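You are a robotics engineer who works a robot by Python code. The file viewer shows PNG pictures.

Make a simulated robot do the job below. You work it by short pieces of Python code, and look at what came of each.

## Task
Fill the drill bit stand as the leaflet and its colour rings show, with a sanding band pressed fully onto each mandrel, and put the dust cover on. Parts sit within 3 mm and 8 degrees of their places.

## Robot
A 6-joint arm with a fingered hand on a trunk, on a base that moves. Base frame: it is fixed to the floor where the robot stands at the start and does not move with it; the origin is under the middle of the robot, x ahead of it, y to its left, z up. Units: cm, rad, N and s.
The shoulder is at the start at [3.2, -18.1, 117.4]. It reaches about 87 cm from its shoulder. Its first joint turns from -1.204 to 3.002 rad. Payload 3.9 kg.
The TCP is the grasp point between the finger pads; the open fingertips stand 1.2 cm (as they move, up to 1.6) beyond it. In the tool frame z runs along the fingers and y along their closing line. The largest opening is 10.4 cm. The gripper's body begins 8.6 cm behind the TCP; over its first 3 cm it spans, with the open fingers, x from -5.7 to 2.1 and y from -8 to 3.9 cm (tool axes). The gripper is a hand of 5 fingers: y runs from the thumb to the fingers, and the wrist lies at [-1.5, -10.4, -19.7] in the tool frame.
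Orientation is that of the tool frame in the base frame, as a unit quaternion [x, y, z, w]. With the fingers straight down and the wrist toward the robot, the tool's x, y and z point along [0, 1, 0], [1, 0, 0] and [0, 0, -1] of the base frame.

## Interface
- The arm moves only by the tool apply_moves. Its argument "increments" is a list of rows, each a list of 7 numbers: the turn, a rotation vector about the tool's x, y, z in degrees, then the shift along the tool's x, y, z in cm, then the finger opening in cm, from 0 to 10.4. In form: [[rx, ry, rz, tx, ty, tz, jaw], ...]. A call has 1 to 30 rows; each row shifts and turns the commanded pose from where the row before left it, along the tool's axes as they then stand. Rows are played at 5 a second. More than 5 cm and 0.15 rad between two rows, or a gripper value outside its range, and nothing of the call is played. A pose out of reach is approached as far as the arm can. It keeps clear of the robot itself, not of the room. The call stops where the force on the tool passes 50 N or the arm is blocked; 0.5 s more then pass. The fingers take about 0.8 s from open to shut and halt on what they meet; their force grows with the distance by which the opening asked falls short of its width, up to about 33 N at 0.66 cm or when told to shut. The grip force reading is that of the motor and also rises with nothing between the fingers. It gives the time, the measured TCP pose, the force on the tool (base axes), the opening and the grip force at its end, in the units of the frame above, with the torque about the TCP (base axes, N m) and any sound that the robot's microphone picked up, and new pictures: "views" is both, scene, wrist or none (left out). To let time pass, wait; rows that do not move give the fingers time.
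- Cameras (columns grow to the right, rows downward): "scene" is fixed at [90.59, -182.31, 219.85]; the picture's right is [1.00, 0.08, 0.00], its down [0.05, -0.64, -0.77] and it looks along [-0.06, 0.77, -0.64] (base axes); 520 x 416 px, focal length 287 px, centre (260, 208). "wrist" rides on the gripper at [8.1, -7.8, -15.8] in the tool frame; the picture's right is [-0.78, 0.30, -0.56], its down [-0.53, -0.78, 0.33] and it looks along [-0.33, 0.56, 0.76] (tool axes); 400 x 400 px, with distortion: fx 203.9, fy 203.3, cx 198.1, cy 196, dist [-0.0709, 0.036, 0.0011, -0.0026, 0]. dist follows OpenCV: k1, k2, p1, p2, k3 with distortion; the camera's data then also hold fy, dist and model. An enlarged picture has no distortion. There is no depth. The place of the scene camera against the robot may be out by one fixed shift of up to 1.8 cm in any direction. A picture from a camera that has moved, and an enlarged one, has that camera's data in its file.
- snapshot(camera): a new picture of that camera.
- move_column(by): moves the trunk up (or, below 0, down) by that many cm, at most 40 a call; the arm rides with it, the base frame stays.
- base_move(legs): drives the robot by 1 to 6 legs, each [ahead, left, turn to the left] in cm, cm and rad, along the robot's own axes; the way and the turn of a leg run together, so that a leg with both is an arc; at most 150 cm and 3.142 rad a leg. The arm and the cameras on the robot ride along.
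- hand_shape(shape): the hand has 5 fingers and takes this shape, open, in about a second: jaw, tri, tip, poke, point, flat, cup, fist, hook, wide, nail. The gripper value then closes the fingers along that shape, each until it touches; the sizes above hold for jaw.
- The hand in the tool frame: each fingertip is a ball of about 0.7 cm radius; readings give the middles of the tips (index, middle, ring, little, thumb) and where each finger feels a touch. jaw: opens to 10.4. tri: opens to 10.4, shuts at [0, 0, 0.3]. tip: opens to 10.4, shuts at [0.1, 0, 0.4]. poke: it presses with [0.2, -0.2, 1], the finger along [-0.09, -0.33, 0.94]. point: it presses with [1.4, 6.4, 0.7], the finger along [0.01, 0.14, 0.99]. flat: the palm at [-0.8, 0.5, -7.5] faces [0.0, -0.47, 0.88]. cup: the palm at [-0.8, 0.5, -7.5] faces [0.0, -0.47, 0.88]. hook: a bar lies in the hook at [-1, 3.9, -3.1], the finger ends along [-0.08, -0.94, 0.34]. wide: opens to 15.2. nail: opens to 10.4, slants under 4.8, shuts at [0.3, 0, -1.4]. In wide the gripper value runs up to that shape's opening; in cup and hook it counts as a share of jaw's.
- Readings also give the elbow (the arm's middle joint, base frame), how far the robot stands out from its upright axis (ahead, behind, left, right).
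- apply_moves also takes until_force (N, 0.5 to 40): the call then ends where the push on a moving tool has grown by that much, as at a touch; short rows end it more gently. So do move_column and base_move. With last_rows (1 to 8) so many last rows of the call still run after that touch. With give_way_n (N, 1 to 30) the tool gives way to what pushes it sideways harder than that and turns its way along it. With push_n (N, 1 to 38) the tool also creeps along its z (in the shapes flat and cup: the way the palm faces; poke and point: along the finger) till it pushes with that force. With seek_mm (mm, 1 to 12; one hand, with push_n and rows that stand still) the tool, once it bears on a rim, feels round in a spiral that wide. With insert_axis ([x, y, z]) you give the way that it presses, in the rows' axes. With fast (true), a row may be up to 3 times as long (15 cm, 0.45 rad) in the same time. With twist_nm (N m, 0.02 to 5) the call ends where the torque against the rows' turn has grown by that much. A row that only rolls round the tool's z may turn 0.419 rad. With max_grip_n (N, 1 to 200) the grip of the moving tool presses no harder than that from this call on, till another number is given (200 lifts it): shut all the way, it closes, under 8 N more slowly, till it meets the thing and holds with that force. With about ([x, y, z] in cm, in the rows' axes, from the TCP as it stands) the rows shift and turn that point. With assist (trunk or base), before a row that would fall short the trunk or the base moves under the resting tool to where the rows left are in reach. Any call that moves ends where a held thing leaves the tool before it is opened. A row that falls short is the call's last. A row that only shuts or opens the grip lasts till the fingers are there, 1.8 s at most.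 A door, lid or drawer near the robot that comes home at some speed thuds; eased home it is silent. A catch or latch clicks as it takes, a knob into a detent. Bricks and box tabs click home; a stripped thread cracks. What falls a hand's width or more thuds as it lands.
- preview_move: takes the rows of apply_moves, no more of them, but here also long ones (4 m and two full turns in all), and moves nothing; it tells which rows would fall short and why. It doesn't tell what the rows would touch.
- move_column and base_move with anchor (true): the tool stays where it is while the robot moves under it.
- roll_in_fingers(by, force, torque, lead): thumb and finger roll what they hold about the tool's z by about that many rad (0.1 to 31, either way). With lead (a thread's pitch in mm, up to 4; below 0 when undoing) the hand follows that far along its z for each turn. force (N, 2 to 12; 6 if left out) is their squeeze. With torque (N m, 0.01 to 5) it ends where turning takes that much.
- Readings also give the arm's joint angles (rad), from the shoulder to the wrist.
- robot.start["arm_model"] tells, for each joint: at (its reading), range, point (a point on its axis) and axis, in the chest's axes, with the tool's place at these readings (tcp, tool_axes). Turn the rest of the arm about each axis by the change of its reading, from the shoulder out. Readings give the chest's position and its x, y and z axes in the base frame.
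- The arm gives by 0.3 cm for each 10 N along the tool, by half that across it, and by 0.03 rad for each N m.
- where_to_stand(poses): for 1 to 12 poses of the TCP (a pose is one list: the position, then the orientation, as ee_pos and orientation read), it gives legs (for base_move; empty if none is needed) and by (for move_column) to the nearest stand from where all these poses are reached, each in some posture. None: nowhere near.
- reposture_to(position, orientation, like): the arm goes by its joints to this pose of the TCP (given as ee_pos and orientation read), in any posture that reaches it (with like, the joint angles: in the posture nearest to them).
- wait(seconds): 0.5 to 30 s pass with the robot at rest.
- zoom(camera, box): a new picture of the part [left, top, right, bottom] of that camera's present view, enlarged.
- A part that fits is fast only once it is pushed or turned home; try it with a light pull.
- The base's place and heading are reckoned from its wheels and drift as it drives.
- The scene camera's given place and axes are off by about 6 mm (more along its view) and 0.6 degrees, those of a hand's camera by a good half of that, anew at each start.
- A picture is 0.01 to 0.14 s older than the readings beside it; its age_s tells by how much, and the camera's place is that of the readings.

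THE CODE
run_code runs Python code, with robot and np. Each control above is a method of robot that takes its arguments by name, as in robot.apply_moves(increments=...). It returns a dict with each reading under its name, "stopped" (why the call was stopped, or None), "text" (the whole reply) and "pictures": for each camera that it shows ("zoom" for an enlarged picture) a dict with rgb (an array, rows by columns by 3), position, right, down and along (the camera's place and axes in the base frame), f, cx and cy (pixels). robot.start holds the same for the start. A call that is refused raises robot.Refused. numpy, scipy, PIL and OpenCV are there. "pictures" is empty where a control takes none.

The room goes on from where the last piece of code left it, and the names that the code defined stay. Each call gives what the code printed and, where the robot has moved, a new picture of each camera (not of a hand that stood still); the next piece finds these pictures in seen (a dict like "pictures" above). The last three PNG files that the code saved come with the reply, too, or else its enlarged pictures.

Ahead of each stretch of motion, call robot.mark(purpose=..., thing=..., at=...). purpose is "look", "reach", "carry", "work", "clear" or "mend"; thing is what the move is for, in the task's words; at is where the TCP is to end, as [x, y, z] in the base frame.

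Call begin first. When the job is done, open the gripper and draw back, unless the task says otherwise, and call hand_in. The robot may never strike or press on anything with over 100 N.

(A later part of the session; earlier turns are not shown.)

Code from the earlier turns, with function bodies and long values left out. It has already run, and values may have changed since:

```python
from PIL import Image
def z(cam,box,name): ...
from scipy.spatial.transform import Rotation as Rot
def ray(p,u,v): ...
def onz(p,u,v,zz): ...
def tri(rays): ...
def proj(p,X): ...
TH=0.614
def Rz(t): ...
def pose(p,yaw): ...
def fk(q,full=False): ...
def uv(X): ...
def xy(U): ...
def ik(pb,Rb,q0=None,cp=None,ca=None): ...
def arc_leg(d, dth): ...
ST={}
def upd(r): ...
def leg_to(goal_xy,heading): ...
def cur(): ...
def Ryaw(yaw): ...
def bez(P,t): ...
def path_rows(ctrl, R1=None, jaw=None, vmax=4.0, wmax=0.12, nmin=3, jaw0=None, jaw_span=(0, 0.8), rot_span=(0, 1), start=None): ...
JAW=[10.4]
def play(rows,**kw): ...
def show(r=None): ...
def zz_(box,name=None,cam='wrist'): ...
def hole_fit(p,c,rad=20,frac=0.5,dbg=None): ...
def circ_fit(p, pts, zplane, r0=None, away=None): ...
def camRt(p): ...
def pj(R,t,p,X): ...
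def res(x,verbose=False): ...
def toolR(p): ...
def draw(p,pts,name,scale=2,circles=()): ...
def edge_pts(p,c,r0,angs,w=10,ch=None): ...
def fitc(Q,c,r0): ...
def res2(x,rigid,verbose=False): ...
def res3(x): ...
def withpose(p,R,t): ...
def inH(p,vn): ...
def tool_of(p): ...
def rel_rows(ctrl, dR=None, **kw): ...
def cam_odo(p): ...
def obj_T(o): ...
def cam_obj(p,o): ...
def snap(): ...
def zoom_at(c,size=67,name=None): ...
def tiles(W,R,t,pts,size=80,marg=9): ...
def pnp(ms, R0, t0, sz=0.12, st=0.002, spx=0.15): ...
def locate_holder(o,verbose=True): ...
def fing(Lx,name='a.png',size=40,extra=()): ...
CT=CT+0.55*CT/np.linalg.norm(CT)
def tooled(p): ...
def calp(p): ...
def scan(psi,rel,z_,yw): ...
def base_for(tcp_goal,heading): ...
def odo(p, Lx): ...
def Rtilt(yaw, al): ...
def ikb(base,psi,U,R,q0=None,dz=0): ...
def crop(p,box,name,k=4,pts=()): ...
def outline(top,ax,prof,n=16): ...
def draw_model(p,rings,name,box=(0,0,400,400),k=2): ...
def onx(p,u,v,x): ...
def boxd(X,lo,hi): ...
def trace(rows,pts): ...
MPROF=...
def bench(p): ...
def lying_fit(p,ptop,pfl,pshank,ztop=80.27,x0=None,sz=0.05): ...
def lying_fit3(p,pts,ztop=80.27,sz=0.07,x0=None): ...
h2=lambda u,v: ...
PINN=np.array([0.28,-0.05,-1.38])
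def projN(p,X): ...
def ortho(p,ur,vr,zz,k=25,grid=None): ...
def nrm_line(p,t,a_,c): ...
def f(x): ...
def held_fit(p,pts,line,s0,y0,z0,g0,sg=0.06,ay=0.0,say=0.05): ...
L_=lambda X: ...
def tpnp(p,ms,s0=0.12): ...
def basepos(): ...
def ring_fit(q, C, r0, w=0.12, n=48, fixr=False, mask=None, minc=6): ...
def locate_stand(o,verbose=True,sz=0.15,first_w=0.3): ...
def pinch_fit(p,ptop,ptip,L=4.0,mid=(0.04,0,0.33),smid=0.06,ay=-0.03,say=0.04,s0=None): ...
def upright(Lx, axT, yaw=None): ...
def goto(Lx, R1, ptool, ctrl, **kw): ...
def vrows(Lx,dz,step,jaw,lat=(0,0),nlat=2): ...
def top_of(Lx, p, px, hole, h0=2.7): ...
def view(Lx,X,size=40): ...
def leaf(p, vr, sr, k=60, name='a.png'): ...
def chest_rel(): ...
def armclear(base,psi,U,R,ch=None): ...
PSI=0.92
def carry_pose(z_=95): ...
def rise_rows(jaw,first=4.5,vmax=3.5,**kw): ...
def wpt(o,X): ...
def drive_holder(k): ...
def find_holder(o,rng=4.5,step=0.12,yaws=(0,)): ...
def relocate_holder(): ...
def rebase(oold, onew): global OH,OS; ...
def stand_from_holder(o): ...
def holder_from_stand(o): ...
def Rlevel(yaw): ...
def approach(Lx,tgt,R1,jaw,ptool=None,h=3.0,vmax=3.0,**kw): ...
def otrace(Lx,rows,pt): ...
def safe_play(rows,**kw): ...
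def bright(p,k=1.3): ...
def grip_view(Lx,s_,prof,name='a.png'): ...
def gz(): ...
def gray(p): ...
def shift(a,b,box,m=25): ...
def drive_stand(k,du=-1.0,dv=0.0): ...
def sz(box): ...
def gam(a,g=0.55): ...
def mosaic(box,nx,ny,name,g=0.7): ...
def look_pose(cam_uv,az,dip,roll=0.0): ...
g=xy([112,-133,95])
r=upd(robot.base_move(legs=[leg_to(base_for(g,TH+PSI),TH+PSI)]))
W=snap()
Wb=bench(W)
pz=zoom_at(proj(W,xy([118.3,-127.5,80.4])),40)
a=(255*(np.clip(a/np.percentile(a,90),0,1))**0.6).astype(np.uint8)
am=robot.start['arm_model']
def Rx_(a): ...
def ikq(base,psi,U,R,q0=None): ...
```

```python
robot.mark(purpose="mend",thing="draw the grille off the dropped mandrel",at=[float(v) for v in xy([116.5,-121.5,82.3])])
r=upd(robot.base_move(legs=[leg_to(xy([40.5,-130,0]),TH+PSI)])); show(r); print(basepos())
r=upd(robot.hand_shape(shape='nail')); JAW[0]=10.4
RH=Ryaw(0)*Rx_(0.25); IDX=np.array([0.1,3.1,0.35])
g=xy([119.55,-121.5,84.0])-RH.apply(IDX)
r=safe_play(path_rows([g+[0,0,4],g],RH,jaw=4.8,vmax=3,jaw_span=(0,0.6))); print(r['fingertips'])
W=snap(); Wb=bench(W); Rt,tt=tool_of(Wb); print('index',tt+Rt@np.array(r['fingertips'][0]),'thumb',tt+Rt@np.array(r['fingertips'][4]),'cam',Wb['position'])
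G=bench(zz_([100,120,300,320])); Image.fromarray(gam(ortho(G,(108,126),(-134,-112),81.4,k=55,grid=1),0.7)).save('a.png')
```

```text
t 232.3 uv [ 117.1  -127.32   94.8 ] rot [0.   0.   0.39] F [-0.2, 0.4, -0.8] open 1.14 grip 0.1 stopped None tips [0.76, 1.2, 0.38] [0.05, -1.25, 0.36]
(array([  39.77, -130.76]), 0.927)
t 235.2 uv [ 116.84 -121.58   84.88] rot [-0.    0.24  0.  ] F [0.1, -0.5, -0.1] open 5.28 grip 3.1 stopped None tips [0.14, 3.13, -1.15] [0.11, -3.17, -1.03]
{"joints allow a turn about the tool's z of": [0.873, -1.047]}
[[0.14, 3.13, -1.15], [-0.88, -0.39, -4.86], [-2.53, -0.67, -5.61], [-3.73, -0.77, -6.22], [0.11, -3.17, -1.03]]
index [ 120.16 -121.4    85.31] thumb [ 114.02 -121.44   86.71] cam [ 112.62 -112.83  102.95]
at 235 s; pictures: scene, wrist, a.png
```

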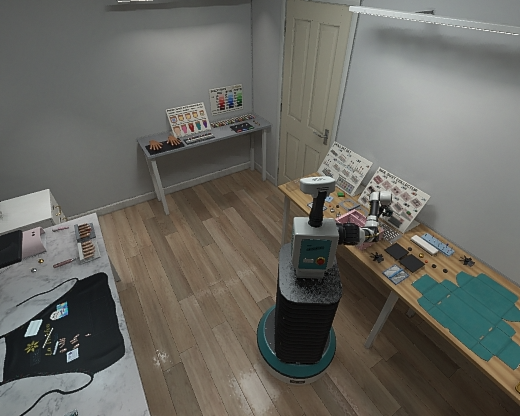

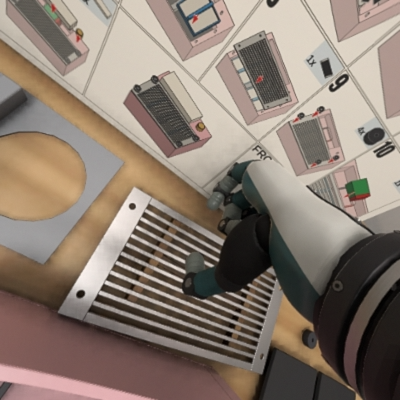

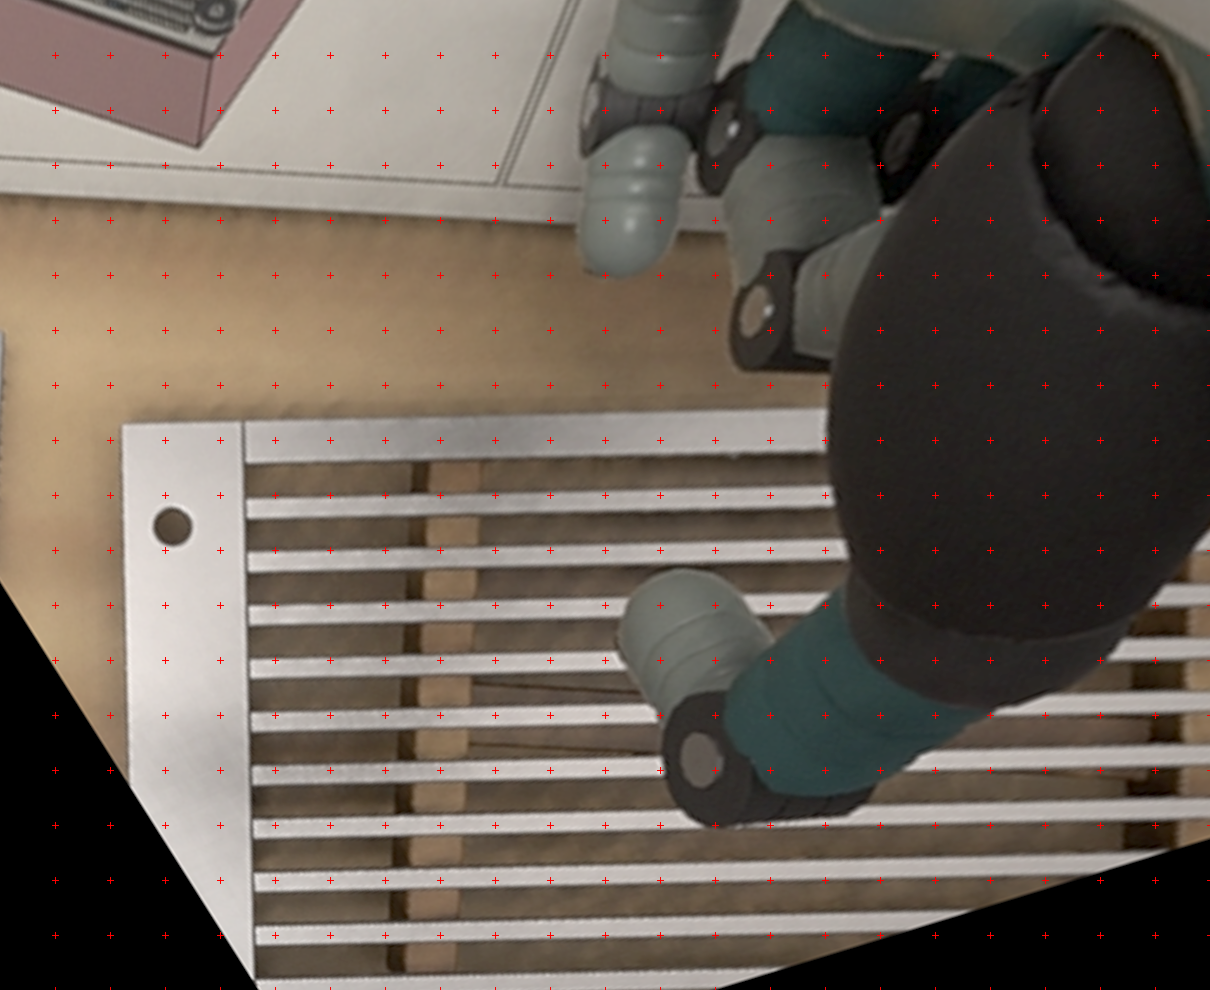

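```python
d=np.array([119.55-120.16,0,81.25-85.31])
r=play(rel_rows([Rt.T@(d*[1,1,0.3]),Rt.T@d],jaw=4.8,vmax=1.2),until_force=3); show(r)
if r['stopped'] is None:
    r=play(rel_rows([Rt.T@np.array([-3.9,0,0])],jaw=4.8,vmax=0.5),until_force=10); show(r); print(r['fingertips'])
W=snap(); Wb=bench(W); Rt,tt=tool_of(Wb); print('index',tt+Rt@np.array(r['fingertips'][0]),'cam',Wb['position'])
Image.fromarray(gam(ortho(Wb,(100,126),(-142,-110),81.4,k=40,grid=1),0.7)).save('a.png')
```

```text
t 237.3 uv [ 116.15 -121.64   80.93] rot [-0.    0.25  0.  ] F [0.1, 0.5, 0.1] open 5.24 grip 3.2 stopped None tips [0.05, 2.98, -1.06] [0.11, -3.09, -1.06]
{"joints allow a turn about the tool's z of": [0.873, -1.047]}
t 239.8 uv [ 112.35 -121.61   81.09] rot [-0.    0.25  0.  ] F [5.1, 3.8, -0.7] open 5.27 grip 3.2 stopped None tips [-0.02, 3.69, -1.14] [0.11, -3.09, -1.06]
{'touch': [[-0.06, 3.2, -0.98], None, None, None, None], "joints allow a turn about the tool's z of": [1.222, -1.396]}
[[-0.02, 3.69, -1.14], [-0.87, -0.42, -5.26], [-2.48, -0.61, -6.05], [-3.61, -0.81, -6.6], [0.11, -3.09, -1.06]]
index [ 116.24 -121.68   81.42] cam [ 108.17 -112.91   99.19]
at 240 s; pictures: scene, wrist, a.png
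```

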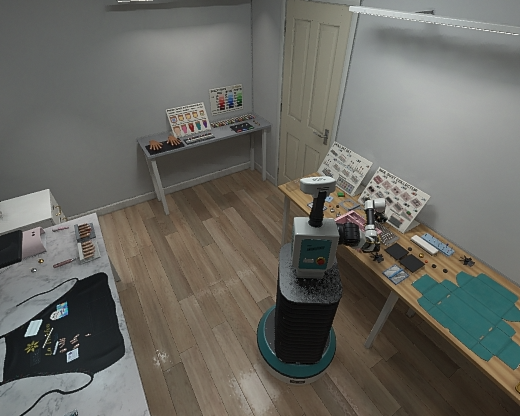

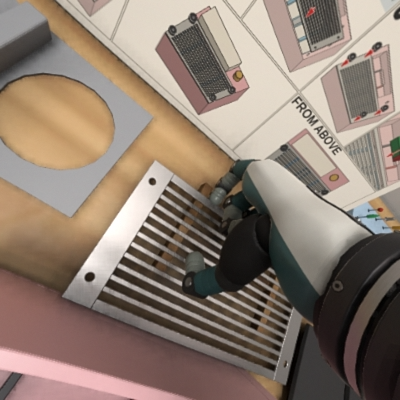

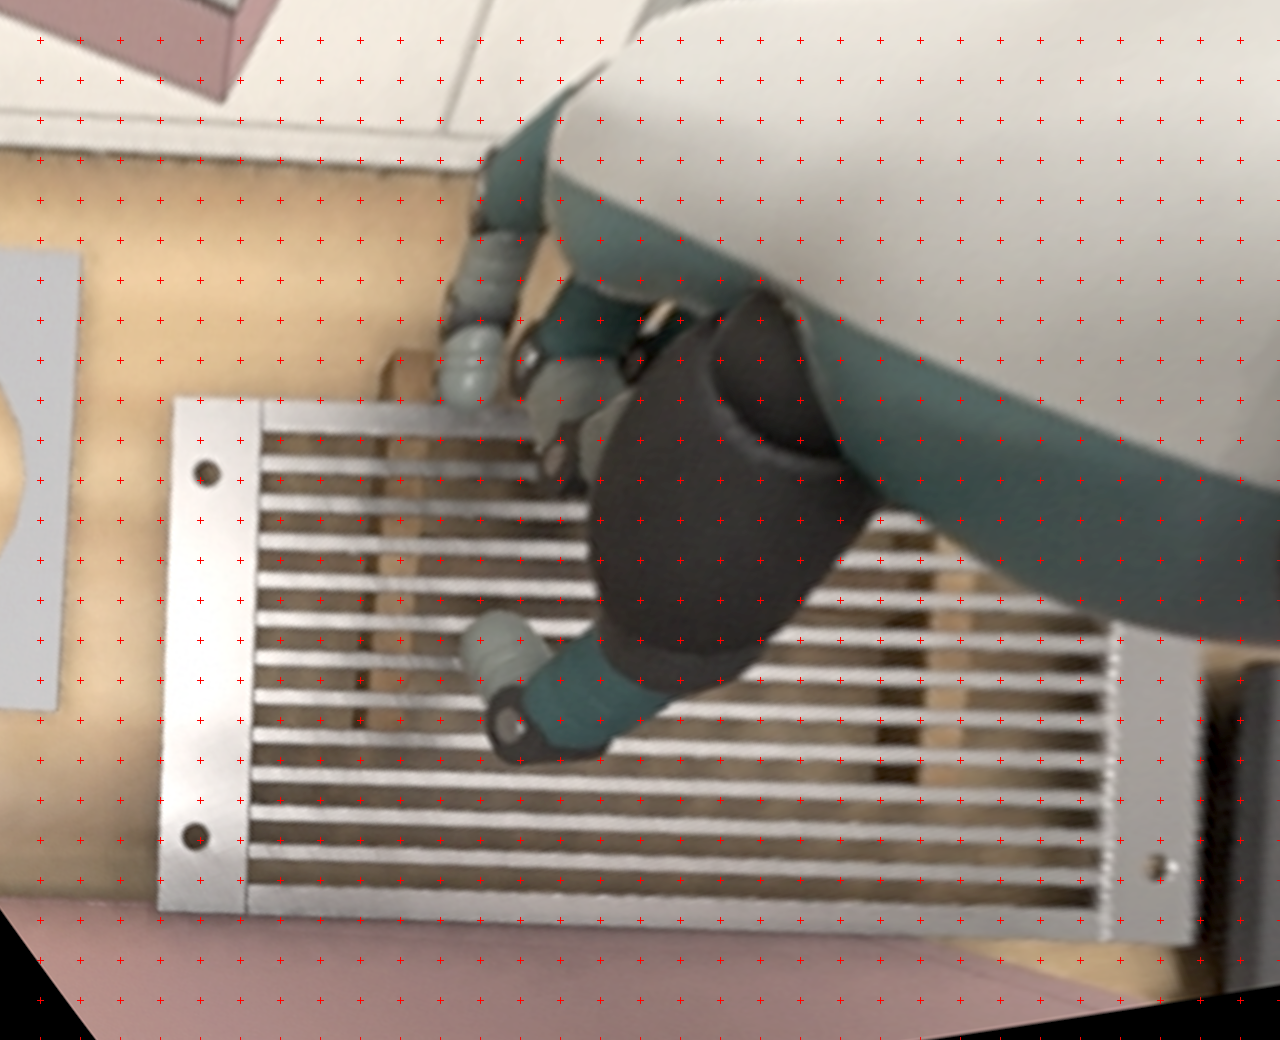

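```python
robot.mark(purpose="mend",thing="pick up the dropped second mandrel",at=[float(v) for v in xy([118.6,-129.3,79.6])])
Rb=Rz(-TH)*Rtilt(0.157,-0.18); dR=Rot.from_matrix(Rt).inv()*Rb; L_=lambda X:Rt.T@(np.array(X)-tt)
goal=np.array([118.6,-129.3,83.6])-Rb.apply(PINN)
rows=rel_rows([L_(tt+[1.6,0,0.3]),L_(tt+[2,0,5]),L_(goal+[0,0,3]),L_(goal)],dR,jaw=1.6,vmax=1.8,rot_span=(0.2,1),jaw_span=(0.3,0.9))
print(trace(rows,[np.array([0.1,3.1,-1.1]),np.array([0.1,-3.1,-1.1])]))
r=safe_play(rows+[[0,0,0,0,0,0,1.6]])
W=snap(); Wb=bench(W); Rt,tt=tool_of(Wb); print('pin',tt+Rt@PINN,'cam',Wb['position'])
n1=bright(bench(zoom_at(proj(Wb,[118.4,-128,80.5]),60))); draw_model(n1,[],'a.png')
Image.fromarray(gam(ortho(Wb,(100,126),(-142,-110),81.4,k=30,grid=1),0.7)).save('b.png')
```

```text
[[ 116.19 -121.52   81.72  110.17 -121.53   83.23]
 [ 116.84 -121.75   82.5   110.83 -121.76   84.02]
 [ 117.57 -122.34   83.48  111.54 -122.42   84.91]
 [ 118.38 -123.32   84.36  112.3  -123.56   85.58]
 [ 119.23 -124.56   84.92  113.12 -124.97   85.9 ]
 [ 120.06 -125.89   85.1   113.93 -126.46   85.84]
 [ 120.79 -127.14   84.93  114.65 -127.86   85.43]
 [ 121.35 -128.15   84.45  115.21 -128.98   84.74]
 [ 121.66 -128.73   83.76  115.53 -129.66   83.89]
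 [ 121.72 -128.85   83.18  115.6  -129.84   83.2 ]]
t 242.5 uv [ 118.3  -129.3    82.03] rot [0.17 0.02 0.15] F [0.4, -0.2, -0.1] open 1.61 grip 0.1 stopped None tips [0.35, 1.47, -1.42] [0.16, -1.55, -1.43]
{"joints allow a turn about the tool's z of": [1.571, -1.222]}
pin [ 118.22 -129.26   83.41] cam [ 109.13 -124.98   99.78]
at 243 s; pictures: scene, wrist, a.png, b.png
```

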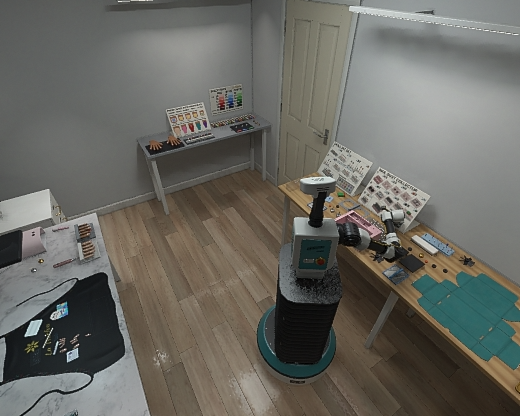

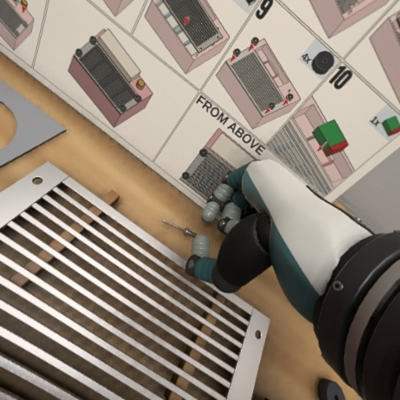

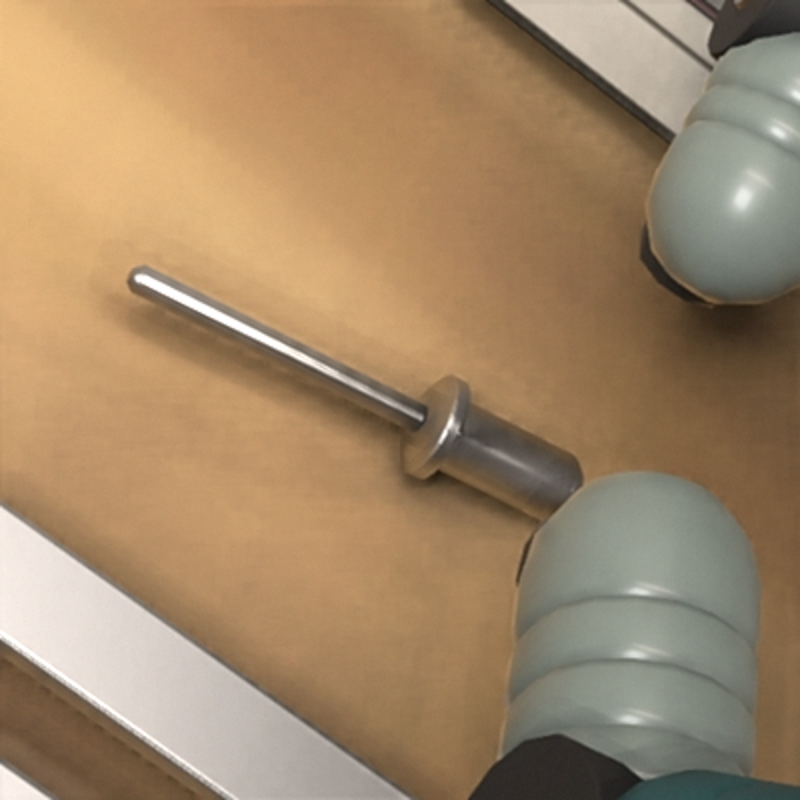

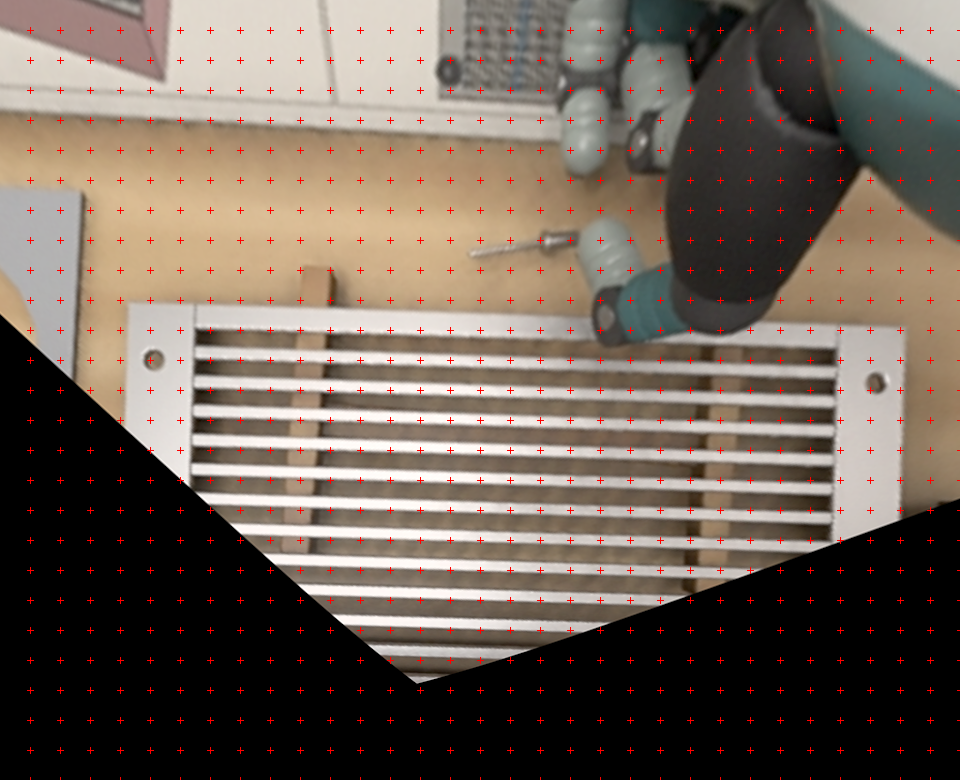

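```python
topL,axL,e=lying_fit3(n1,[(3.97,h2(135,278)),(1.35,h2(428,421)),(0.12,h2(556,487))],x0=[118.6,-129.8,1.7,80.27,0.12]); print(topL,axL,np.arctan2(axL[1],axL[0])-np.pi/2,e)
draw_model(n1,outline(topL,axL,MPROF),'a.png')
th=tooled(zoom_at((200,255),50)); draw_model(bright(th),[],'b.png')
print('rail',onz(n1,*h2(0,507),81.4),onz(n1,*h2(408,798),81.4))
```

```text
[ 118.61 -129.6    80.31] [-0.2   0.97  0.12] 0.202497177573711 [ 0.71  0.05 -0.57  0.54 -0.21 -0.55  0.51 -0.32]
rail [ 115.54 -125.82   81.4 ] [ 115.43 -129.35   81.4 ]
at 243 s; pictures: a.png, b.png
```

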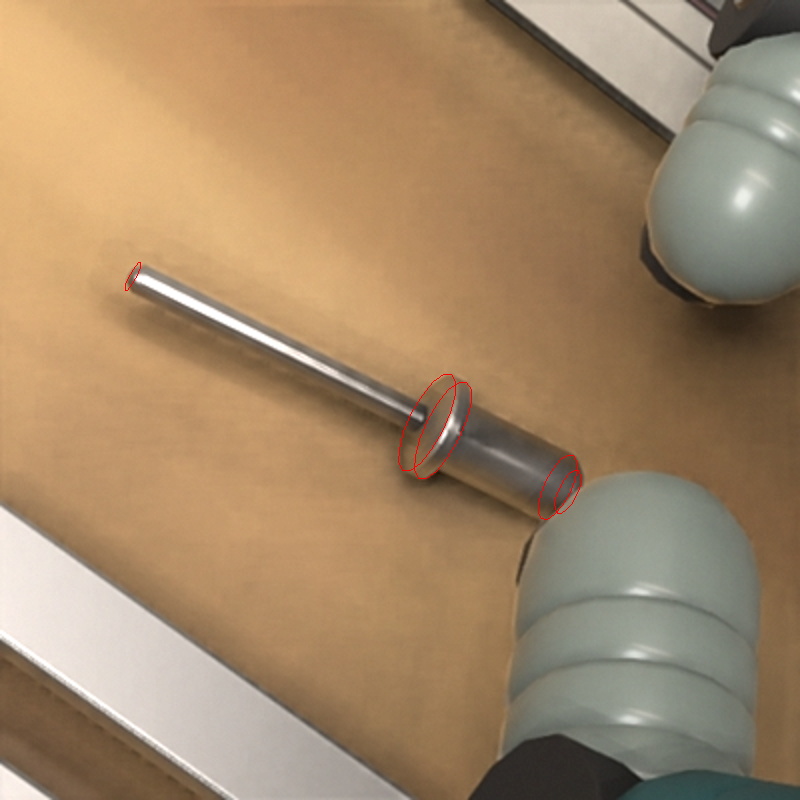

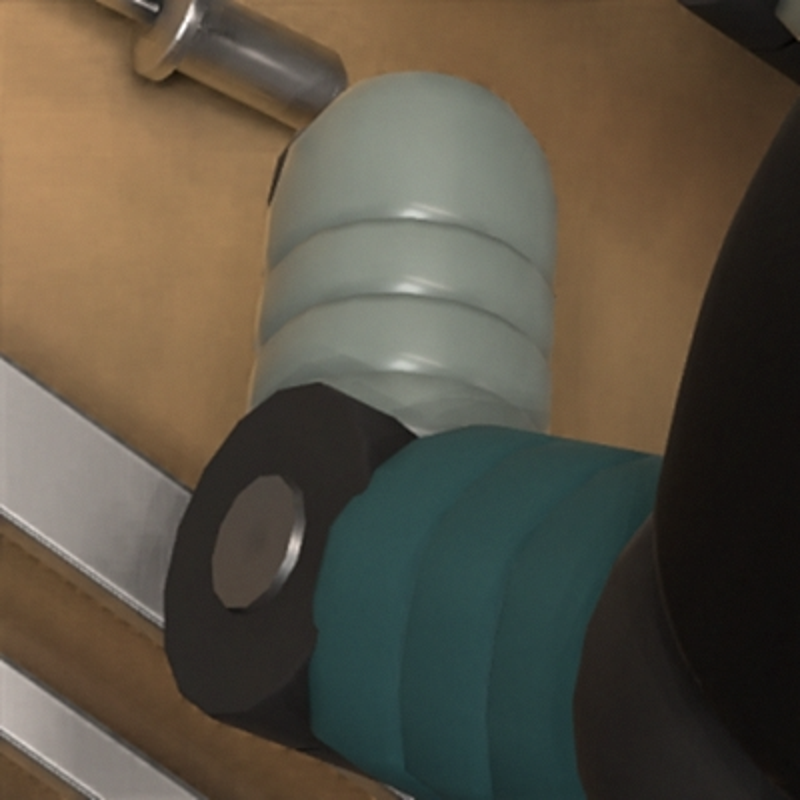

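```python
for x_ in (0.9,1.05,1.2): print(x_,onx(th,*h2(256,542),x_))
print(proj(th,np.array(ST['fingertips'][4]))*2)
```

```text
0.9 [ 0.9  -3.84 -2.17]
1.05 [ 1.05 -3.92 -2.44]
1.2 [ 1.2  -4.01 -2.71]
[413.12 217.07]
at 243 s; pictures: none, as the robot has not moved
```

```python
robot.mark(purpose="mend",thing="draw the grille off the dropped mandrel",at=[float(v) for v in xy([110.8,-131.7,81])])
Rb=Rz(-TH)*Ryaw(0.0)*Rx_(0.25); dR=Rot.from_matrix(Rt).inv()*Rb; L_=lambda X:Rt.T@(np.array(X)-tt)
IDX=np.array([0.1,3.05,-1.1]); goal=np.array([116.55,-131.75,81.25])-Rb.apply(IDX)
print(armclear(basepos()[0],basepos()[1],goal+[-2.6,0,0],Ryaw(0)*Rx_(0.25)), armclear(basepos()[0],basepos()[1],goal,Ryaw(0)*Rx_(0.25)))
rows=rel_rows([L_(goal+[0.5,0,3.5]),L_(goal+[0,0,2.5]),L_(goal)],dR,jaw=4.8,vmax=1.3,rot_span=(0,0.7),jaw_span=(0.1,0.6))
print(trace(rows,[IDX,np.array([0.1,-3.1,-1.1]),np.array([0.1,-5.3,-2.3])]))
r=safe_play(rows,until_force=3)
W=snap(); Wb=bench(W); Rt,tt=tool_of(Wb); print('index',tt+Rt@np.array(r['fingertips'][0]))
if r['stopped'] is None:
    r=play(rel_rows([Rt.T@np.array([-2.6,0,0])],jaw=4.8,vmax=0.5),until_force=10); show(r)
W=snap(); Wb=bench(W); Rt,tt=tool_of(Wb); print('index',tt+Rt@np.array(r['fingertips'][0]),'cam',Wb['position'])
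Image.fromarray(gam(ortho(Wb,(98,126),(-144,-110),81.4,k=35,grid=1),0.7)).save('a.png')
```

```text
q2 1.04 q4 1.61 e0.0 box 14.3 tab 18.2 q2 0.96 q4 1.46 e0.0 box 14.1 tab 17.0
[[ 120.93 -129.19   83.26  114.85 -130.06   83.47  112.74 -130.55   84.73]
 [ 120.26 -129.64   83.5   114.17 -130.36   83.97  112.1  -130.76   85.32]
 [ 119.38 -130.21   83.75  113.31 -130.73   84.54  111.29 -131.02   86.01]
 [ 118.36 -130.85   83.91  112.32 -131.14   85.04  110.39 -131.29   86.62]
 [ 117.28 -131.47   83.67  111.31 -131.52   85.13  109.46 -131.54   86.82]
 [ 116.7  -131.74   82.74  110.75 -131.73   84.27  108.91 -131.72   85.98]
 [ 116.59 -131.78   81.84  110.64 -131.77   83.38  108.81 -131.76   85.09]
 [ 116.58 -131.78   81.29  110.62 -131.77   82.83  108.79 -131.76   84.54]]
t 246.0 uv [ 113.54 -131.79   81.03] rot [0.   0.25 0.  ] F [-1.0, 1.6, -0.3] open 4.82 grip 0.2 stopped None tips [0.14, 3.09, -1.41] [0.08, -3.17, -1.35]
{"joints allow a turn about the tool's z of": [1.396, -1.396]}
index [ 116.81 -131.63   81.58]
t 248.1 uv [ 111.13 -131.9    80.91] rot [-0.    0.25 -0.  ] F [4.9, 1.6, 0.3] open 4.8 grip 0.0 stopped None tips [0.14, 3.09, -1.41] [0.08, -3.17, -1.35]
{'touch': [[0.08, 2.65, -1.29], None, None, None, None], "joints allow a turn about the tool's z of": [1.571, -1.571]}
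index [ 114.42 -131.77   81.56] cam [ 106.92 -123.2    98.96]
at 248 s; pictures: scene, wrist, a.png
```

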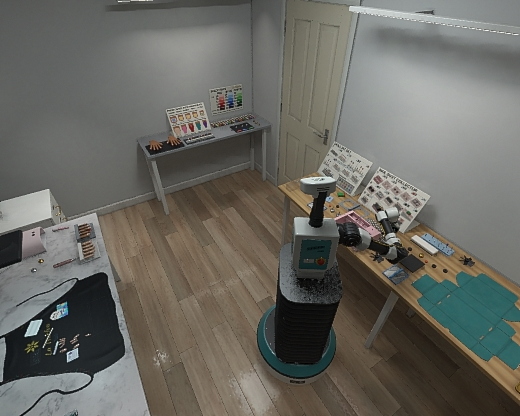

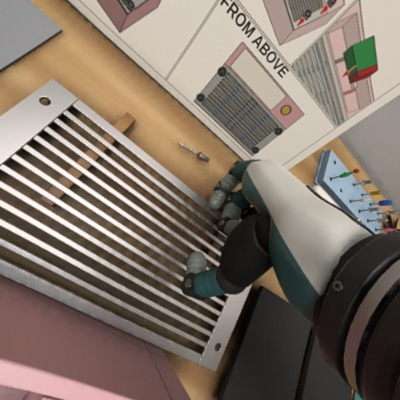

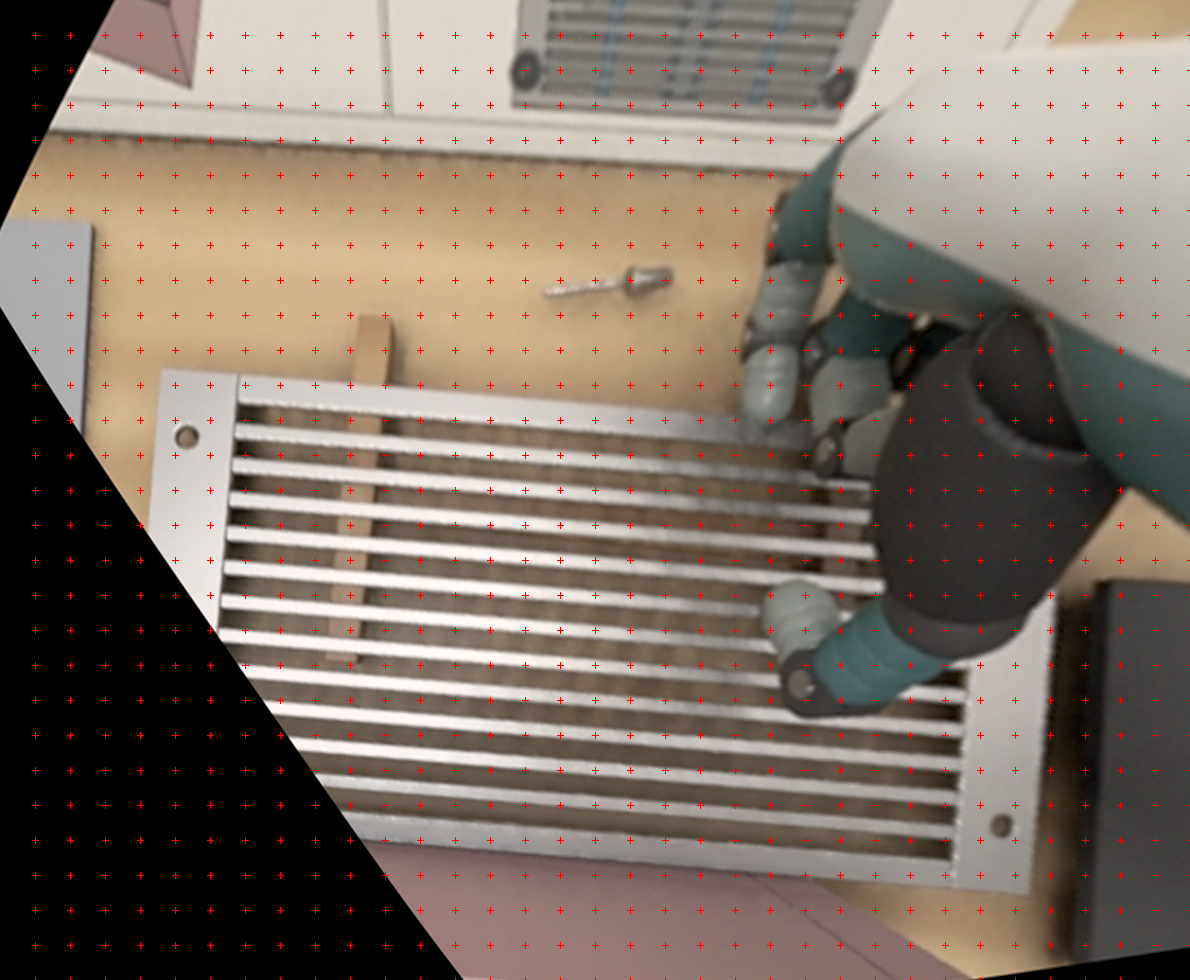

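```python
robot.mark(purpose="mend",thing="pick up the dropped second mandrel",at=[float(v) for v in xy([118.6,-129.2,79.5])])
n2=bright(bench(zoom_at(proj(Wb,[118.4,-128,80.5]),50)))
RP=Ryaw(0.2)*Rx_(0.09)*Rot.from_rotvec([0,0.17,0])
Rb=Rz(-TH)*RP; dR=Rot.from_matrix(Rt).inv()*Rb; L_=lambda X:Rt.T@(np.array(X)-tt)
pin=topL+axL*0.55; pin[2]=82.0; goal=pin+[0.1,0,0]-Rb.apply(PINN)
rows=rel_rows([L_(tt+[1.6,0,0.3]),L_(tt+[2,0,3.5]),L_(goal+[0,0,2.5]),L_(goal)],dR,jaw=1.45,vmax=1.5,rot_span=(0.2,0.9),jaw_span=(0.2,0.8))
print(trace(rows,[np.array([0.1,2,-1.3]),np.array([0.1,-3.9,-2.4])]))
r=safe_play(rows+[[0,0,0,0,0,0,1.45]])
W=snap(); Wb=bench(W); Rt,tt=tool_of(Wb); print('pin',tt+Rt@PINN,'want',pin)
n3=bright(bench(zoom_at(proj(Wb,[118.4,-128.6,80.7]),60))); draw_model(n3,outline(topL,axL,MPROF),'a.png')
```

```text
[[ 113.92 -131.79   81.91  108.48 -131.79   84.42]
 [ 114.67 -131.69   82.49  109.22 -131.69   85.  ]
 [ 115.62 -131.38   83.19  110.13 -131.55   85.61]
 [ 116.79 -130.85   83.67  111.25 -131.3    85.93]
 [ 118.04 -130.22   83.77  112.46 -130.95   85.85]
 [ 119.19 -129.61   83.5   113.58 -130.6    85.39]
 [ 120.07 -129.12   82.94  114.46 -130.34   84.65]
 [ 120.57 -128.85   82.22  114.95 -130.18   83.84]
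 [ 120.67 -128.79   81.64  115.05 -130.13   83.27]]
t 250.7 uv [ 118.37 -129.08   80.47] rot [0.16 0.12 0.2 ] F [0.2, 0.1, 0.8] open 1.4 grip 0.1 stopped None tips [0.3, 1.34, -1.4] [0.12, -1.51, -1.54]
{'touch': [[-0.03, 5.22, -3.42], None, None, None, None], "joints allow a turn about the tool's z of": [1.396, -0.873]}
pin [ 118.37 -129.04   81.84] want [ 118.5  -129.06   82.  ]
at 251 s; pictures: scene, wrist, a.png
```

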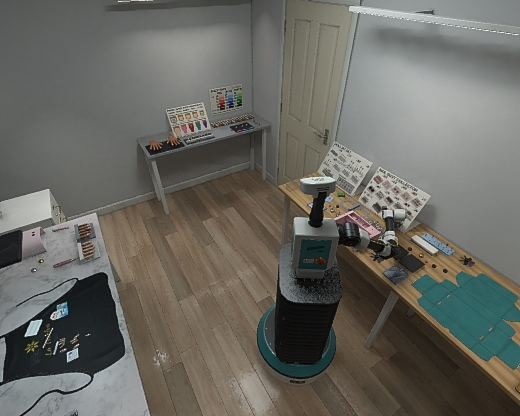

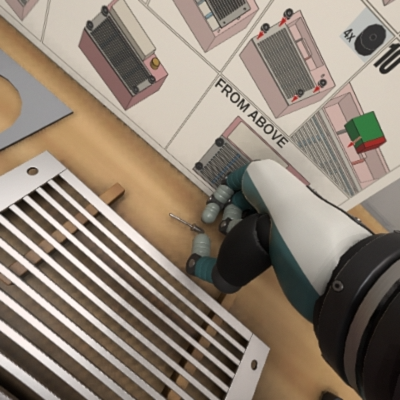

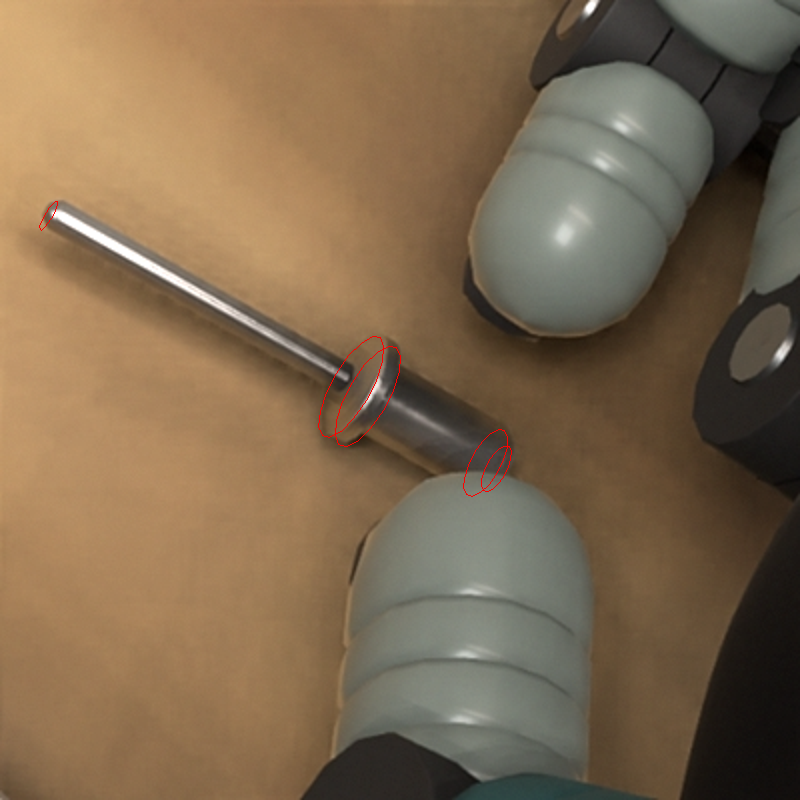

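```python
nL=np.array([np.cos(np.radians(30)),0,-np.sin(np.radians(30))]); nL=Rz(-0.05).apply(nL)
tp=np.array([-0.03,5.22,-3.42]); Pc=tt+Rt@tp; KN=tp-0.9*(Rt.T@nL); print(Pc,KN)
Image.fromarray(gam(ortho(Wb,(108,124),(-138,-120),81.4,k=50,grid=1),0.7)).save('a.png')
print('rail',onz(Wb,130,219,81.4),onz(Wb,235,312,81.4))
pin0=topL+axL*0.55+[0.03,0,0]; pin0[2]=80.82
for yw in (0.2,0.35,0.5,0.65):
  for pt in (0,0.05,0.1):
    Rb=(Rz(-TH)*Ryaw(yw)*Rx_(pt)*Rot.from_rotvec([0,0.17,0])).as_matrix(); t_=pin0-Rb@PINN; w=lambda X:t_+Rb@np.array(X)
    c1=(Pc-w(KN+[0,-0.1,0]))@nL-0.9
    c3=(Pc-w([-1.2,3.3,-3.3]))@nL-0.9; c4=(Pc-w([-3,2.6,-3.2]))@nL-0.9
    S=np.linspace(w([0.12,-1.4,-1.45]),w([0.1,-3.72,-2.4]),12); rr=np.linspace(0.8,0.93,12)
    du=S[:,0]-(114.2+0.082*(S[:,1]+130)); dz=S[:,2]-81.4
    c2=(np.hypot(np.maximum(du,0),np.maximum(dz,0))-rr).min()
    print(yw,pt,'leaflet',round(c1,2),round(c3,2),round(c4,2),'rail',round(c2,2))
```

```text
[ 123.82 -128.57   83.28] [ 0.23  4.43 -3.76]
rail [ 115.04 -123.28   81.4 ] [ 114.01 -135.6    81.4 ]
0.2 0 leaflet -0.18 0.05 0.06 rail -0.02
0.2 0.05 leaflet -0.39 -0.1 -0.06 rail 0.11
0.2 0.1 leaflet -0.58 -0.25 -0.17 rail 0.27
0.35 0 leaflet -0.06 -0.03 -0.27 rail 0.2
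0.35 0.05 leaflet -0.26 -0.18 -0.38 rail 0.32
0.35 0.1 leaflet -0.45 -0.32 -0.49 rail 0.46
0.5 0 leaflet 0.15 -0.04 -0.52 rail 0.5
0.5 0.05 leaflet -0.04 -0.18 -0.63 rail 0.6
0.5 0.1 leaflet -0.23 -0.32 -0.74 rail 0.72
0.65 0 leaflet 0.43 0.03 -0.69 rail 0.87
0.65 0.05 leaflet 0.25 -0.11 -0.8 rail 0.95
0.65 0.1 leaflet 0.07 -0.24 -0.9 rail 1.06
at 251 s; pictures: a.png
```

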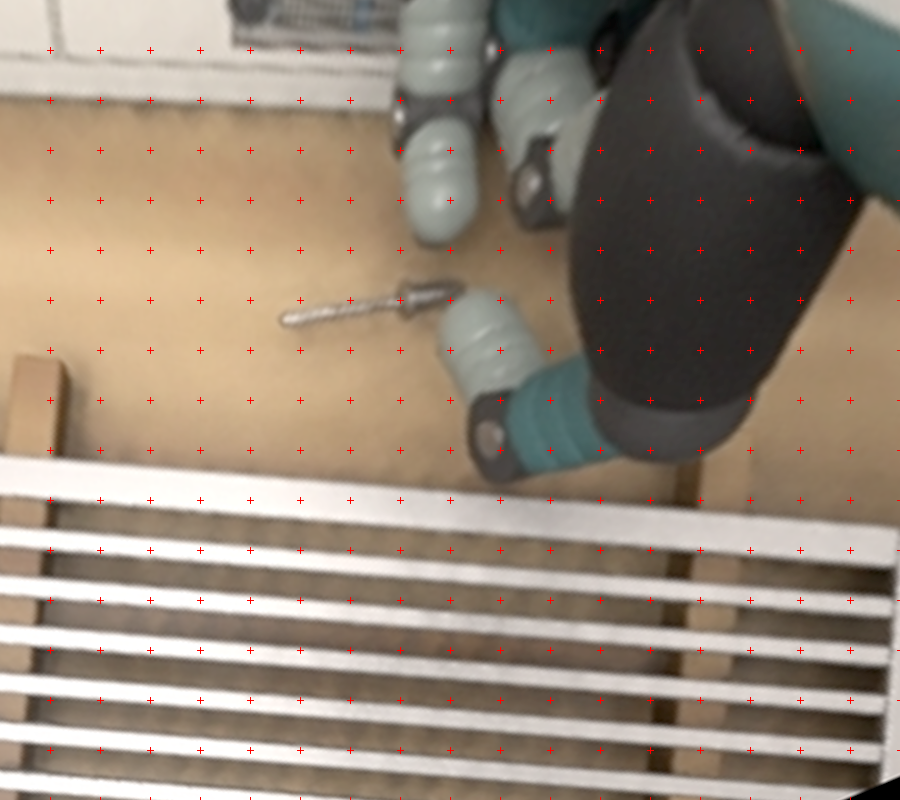

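```python
RP=Ryaw(0.3)*Rx_(0.0)*Rot.from_rotvec([0,0.17,0])
Rb=Rz(-TH)*RP; dR=Rot.from_matrix(Rt).inv()*Rb
pin=topL+axL*0.55+[0.03-0.15,0.0,0]; pin[2]=80.82+0.25
d=Rt.T@(pin-Rb.apply(PINN)-tt); print(d,dR.as_rotvec()); dn3=Rb.inv().apply([0,0,-1.])
rows=rel_rows([[d[0],d[1],-0.1],d],dR,jaw=1.4,vmax=0.5,wmax=0.07,rot_span=(0,0.7))+[[0,0,0,*map(float,dn3*0.1),1.4]]*7
r=play(rows,until_force=3); show(r)
W=snap(); Wb=bench(W); Rt,tt=tool_of(Wb); print('pin',tt+Rt@PINN,'want',pin)
n4=bright(bench(zoom_at((198,222),55))); draw_model(n4,outline(topL,axL,MPROF),'a.png')
```

```text
[-0.14  0.23  0.74] [-0.08 -0.01 -0.11]
t 253.3 uv [ 118.54 -128.98   79.42] rot [0.17 0.02 0.3 ] F [0.3, 0.0, -0.4] open 1.53 grip 0.0 stopped stopped in row 10: the force on the tool changed by as much as was asked; the commanded pose now lies on the row's line, as far along as the tool got tips [0.26, 1.54, -1.37] [0.12, -1.51, -1.54]
{"joints allow a turn about the tool's z of": [1.571, -0.873], 'stopped in row 10': "the force on the tool changed by as much as was asked; the commanded pose now lies on the row's line, as far along as the tool got"}
pin [ 118.45 -128.96   80.85] want [ 118.38 -129.06   81.07]
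at 253 s; pictures: scene, wrist, a.png
```

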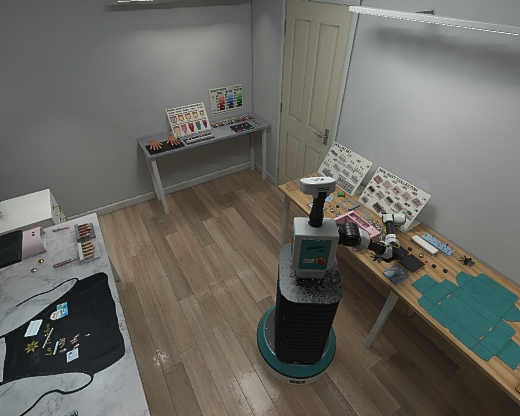

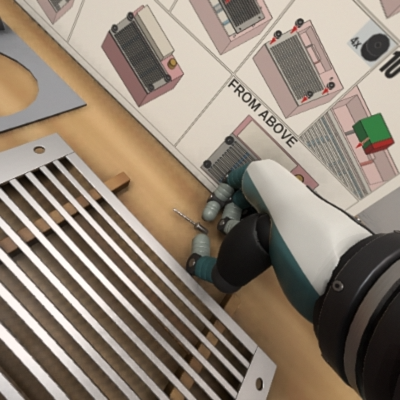

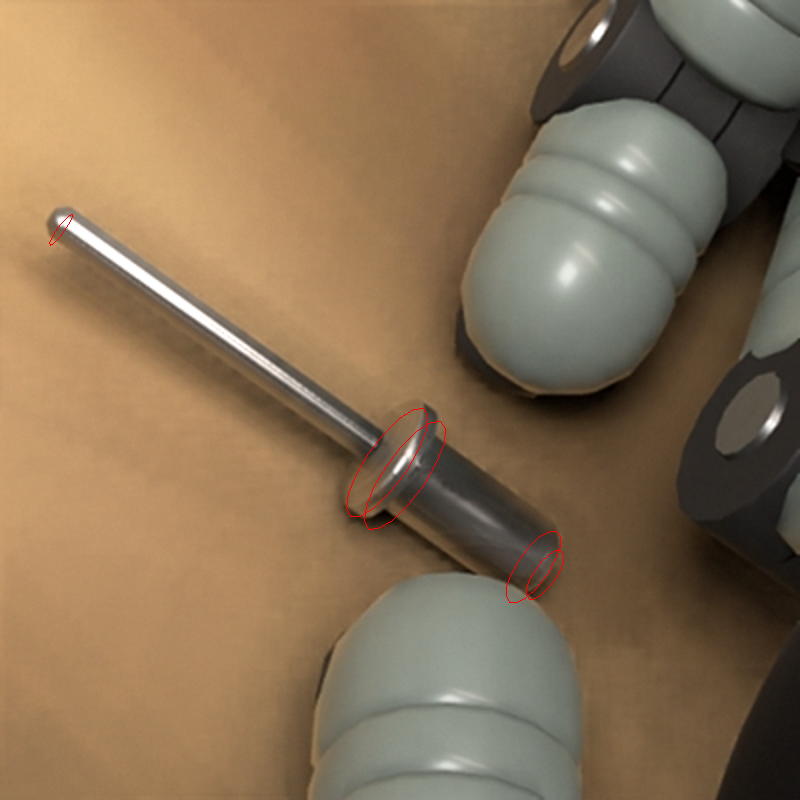

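```python
hx=Rt.T@(Rt[:,0]*[1,1,0])
r=play([[0,0,0,*map(float,-0.2*hx),1.4]]); 
r=play([[0,0,0,0,0,0,0]]*4,max_grip_n=5,push_n=3); show(r)
n5=bright(bench(zoom_at((198,222),55))); draw_model(n5,[],'a.png')
if r.get('touch') and r['touch'][0] and r['touch'][4]:
    r=play([[0,0,0,*map(float,-dn3*0.7+Rt.T@np.array([-0.1,0,0])),0]]*2+[[0,0,0,0,0,0,0]]*3); show(r)
    n6=bright(tooled(zoom_at((198,222),55))); draw_model(n6,[],'b.png')
```

```text
t 255.9 uv [ 118.6  -129.37   79.21] rot [0.17 0.02 0.3 ] F [0.6, -1.0, 2.7] open 0.12 grip 5.4 stopped None tips [0.44, 0.49, -1.39] [0.37, -1.1, -1.58]
{'mean force': [0.56, 0.35, 3.03], 'touch': [[0.27, 0.0, -1.03], None, None, None, [0.1, -0.5, -1.02]], "joints allow a turn about the tool's z of": [1.571, -0.873]}
t 257.0 uv [ 118.42 -129.17   80.62] rot [0.17 0.02 0.3 ] F [0.8, -1.0, 0.8] open 0.07 grip 5.0 stopped None tips [0.44, 0.49, -1.39] [0.26, -1.13, -1.52]
{'mean force': [-0.39, 0.17, 0.19], 'touch': [[0.17, -0.02, -0.92], None, None, None, [0.2, -0.53, -0.99]], "joints allow a turn about the tool's z of": [1.571, -0.873]}
at 257 s; pictures: scene, wrist, a.png, b.png
```

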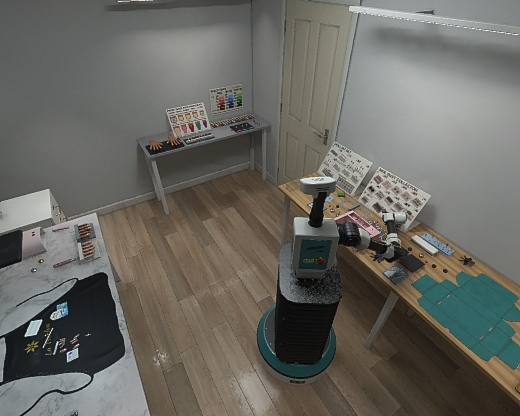

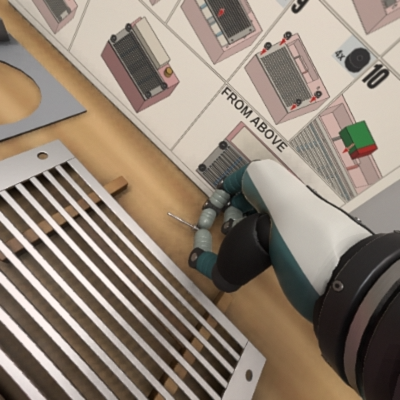

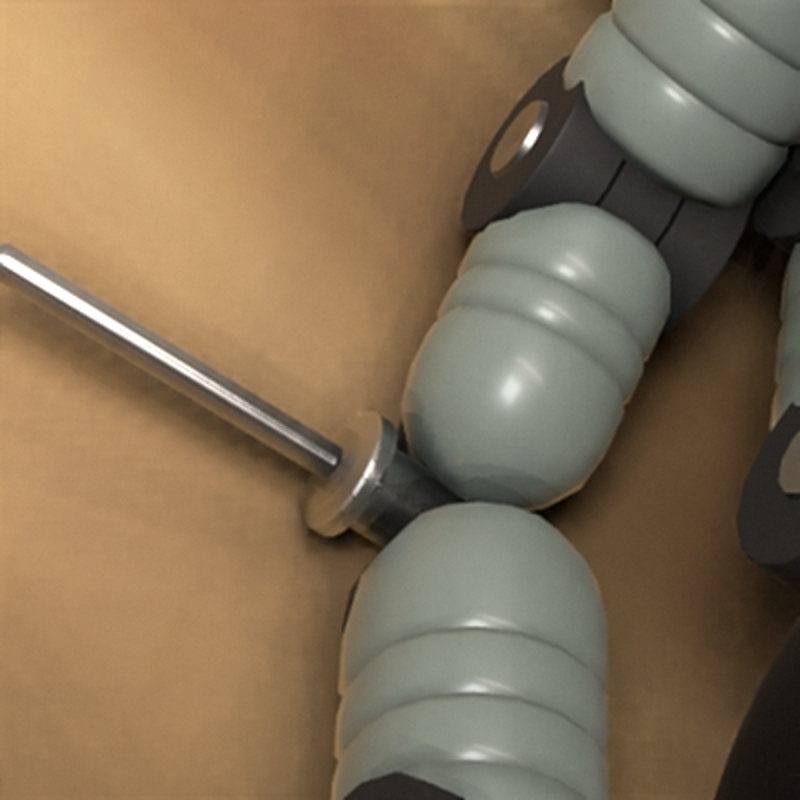

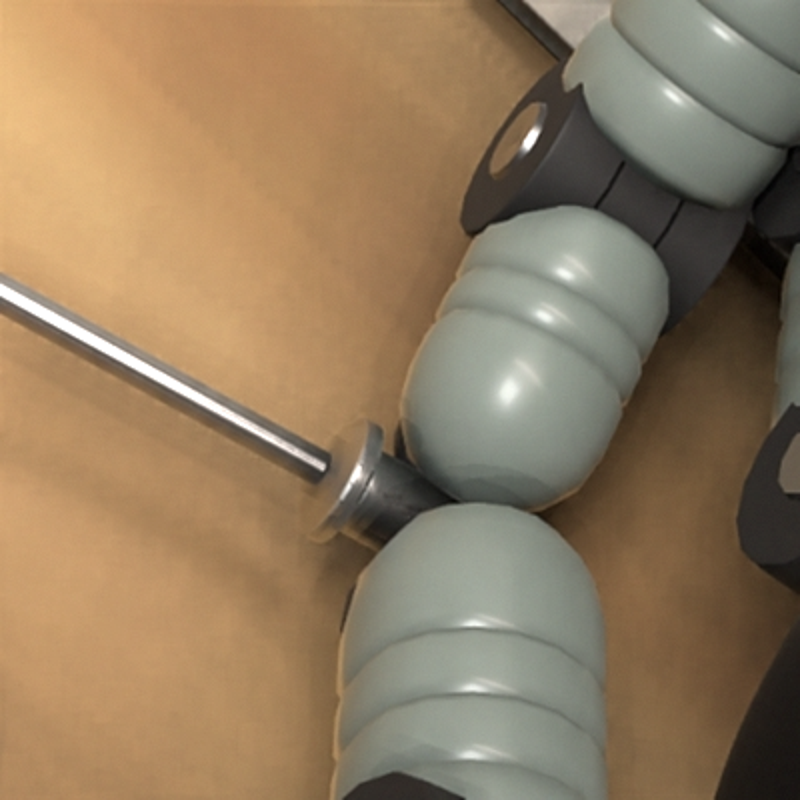

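```python
n7=bright(tooled(zoom_at((188,222),60))); draw_model(n7,[],'a.png')
```

```text
at 257 s; pictures: a.png
```

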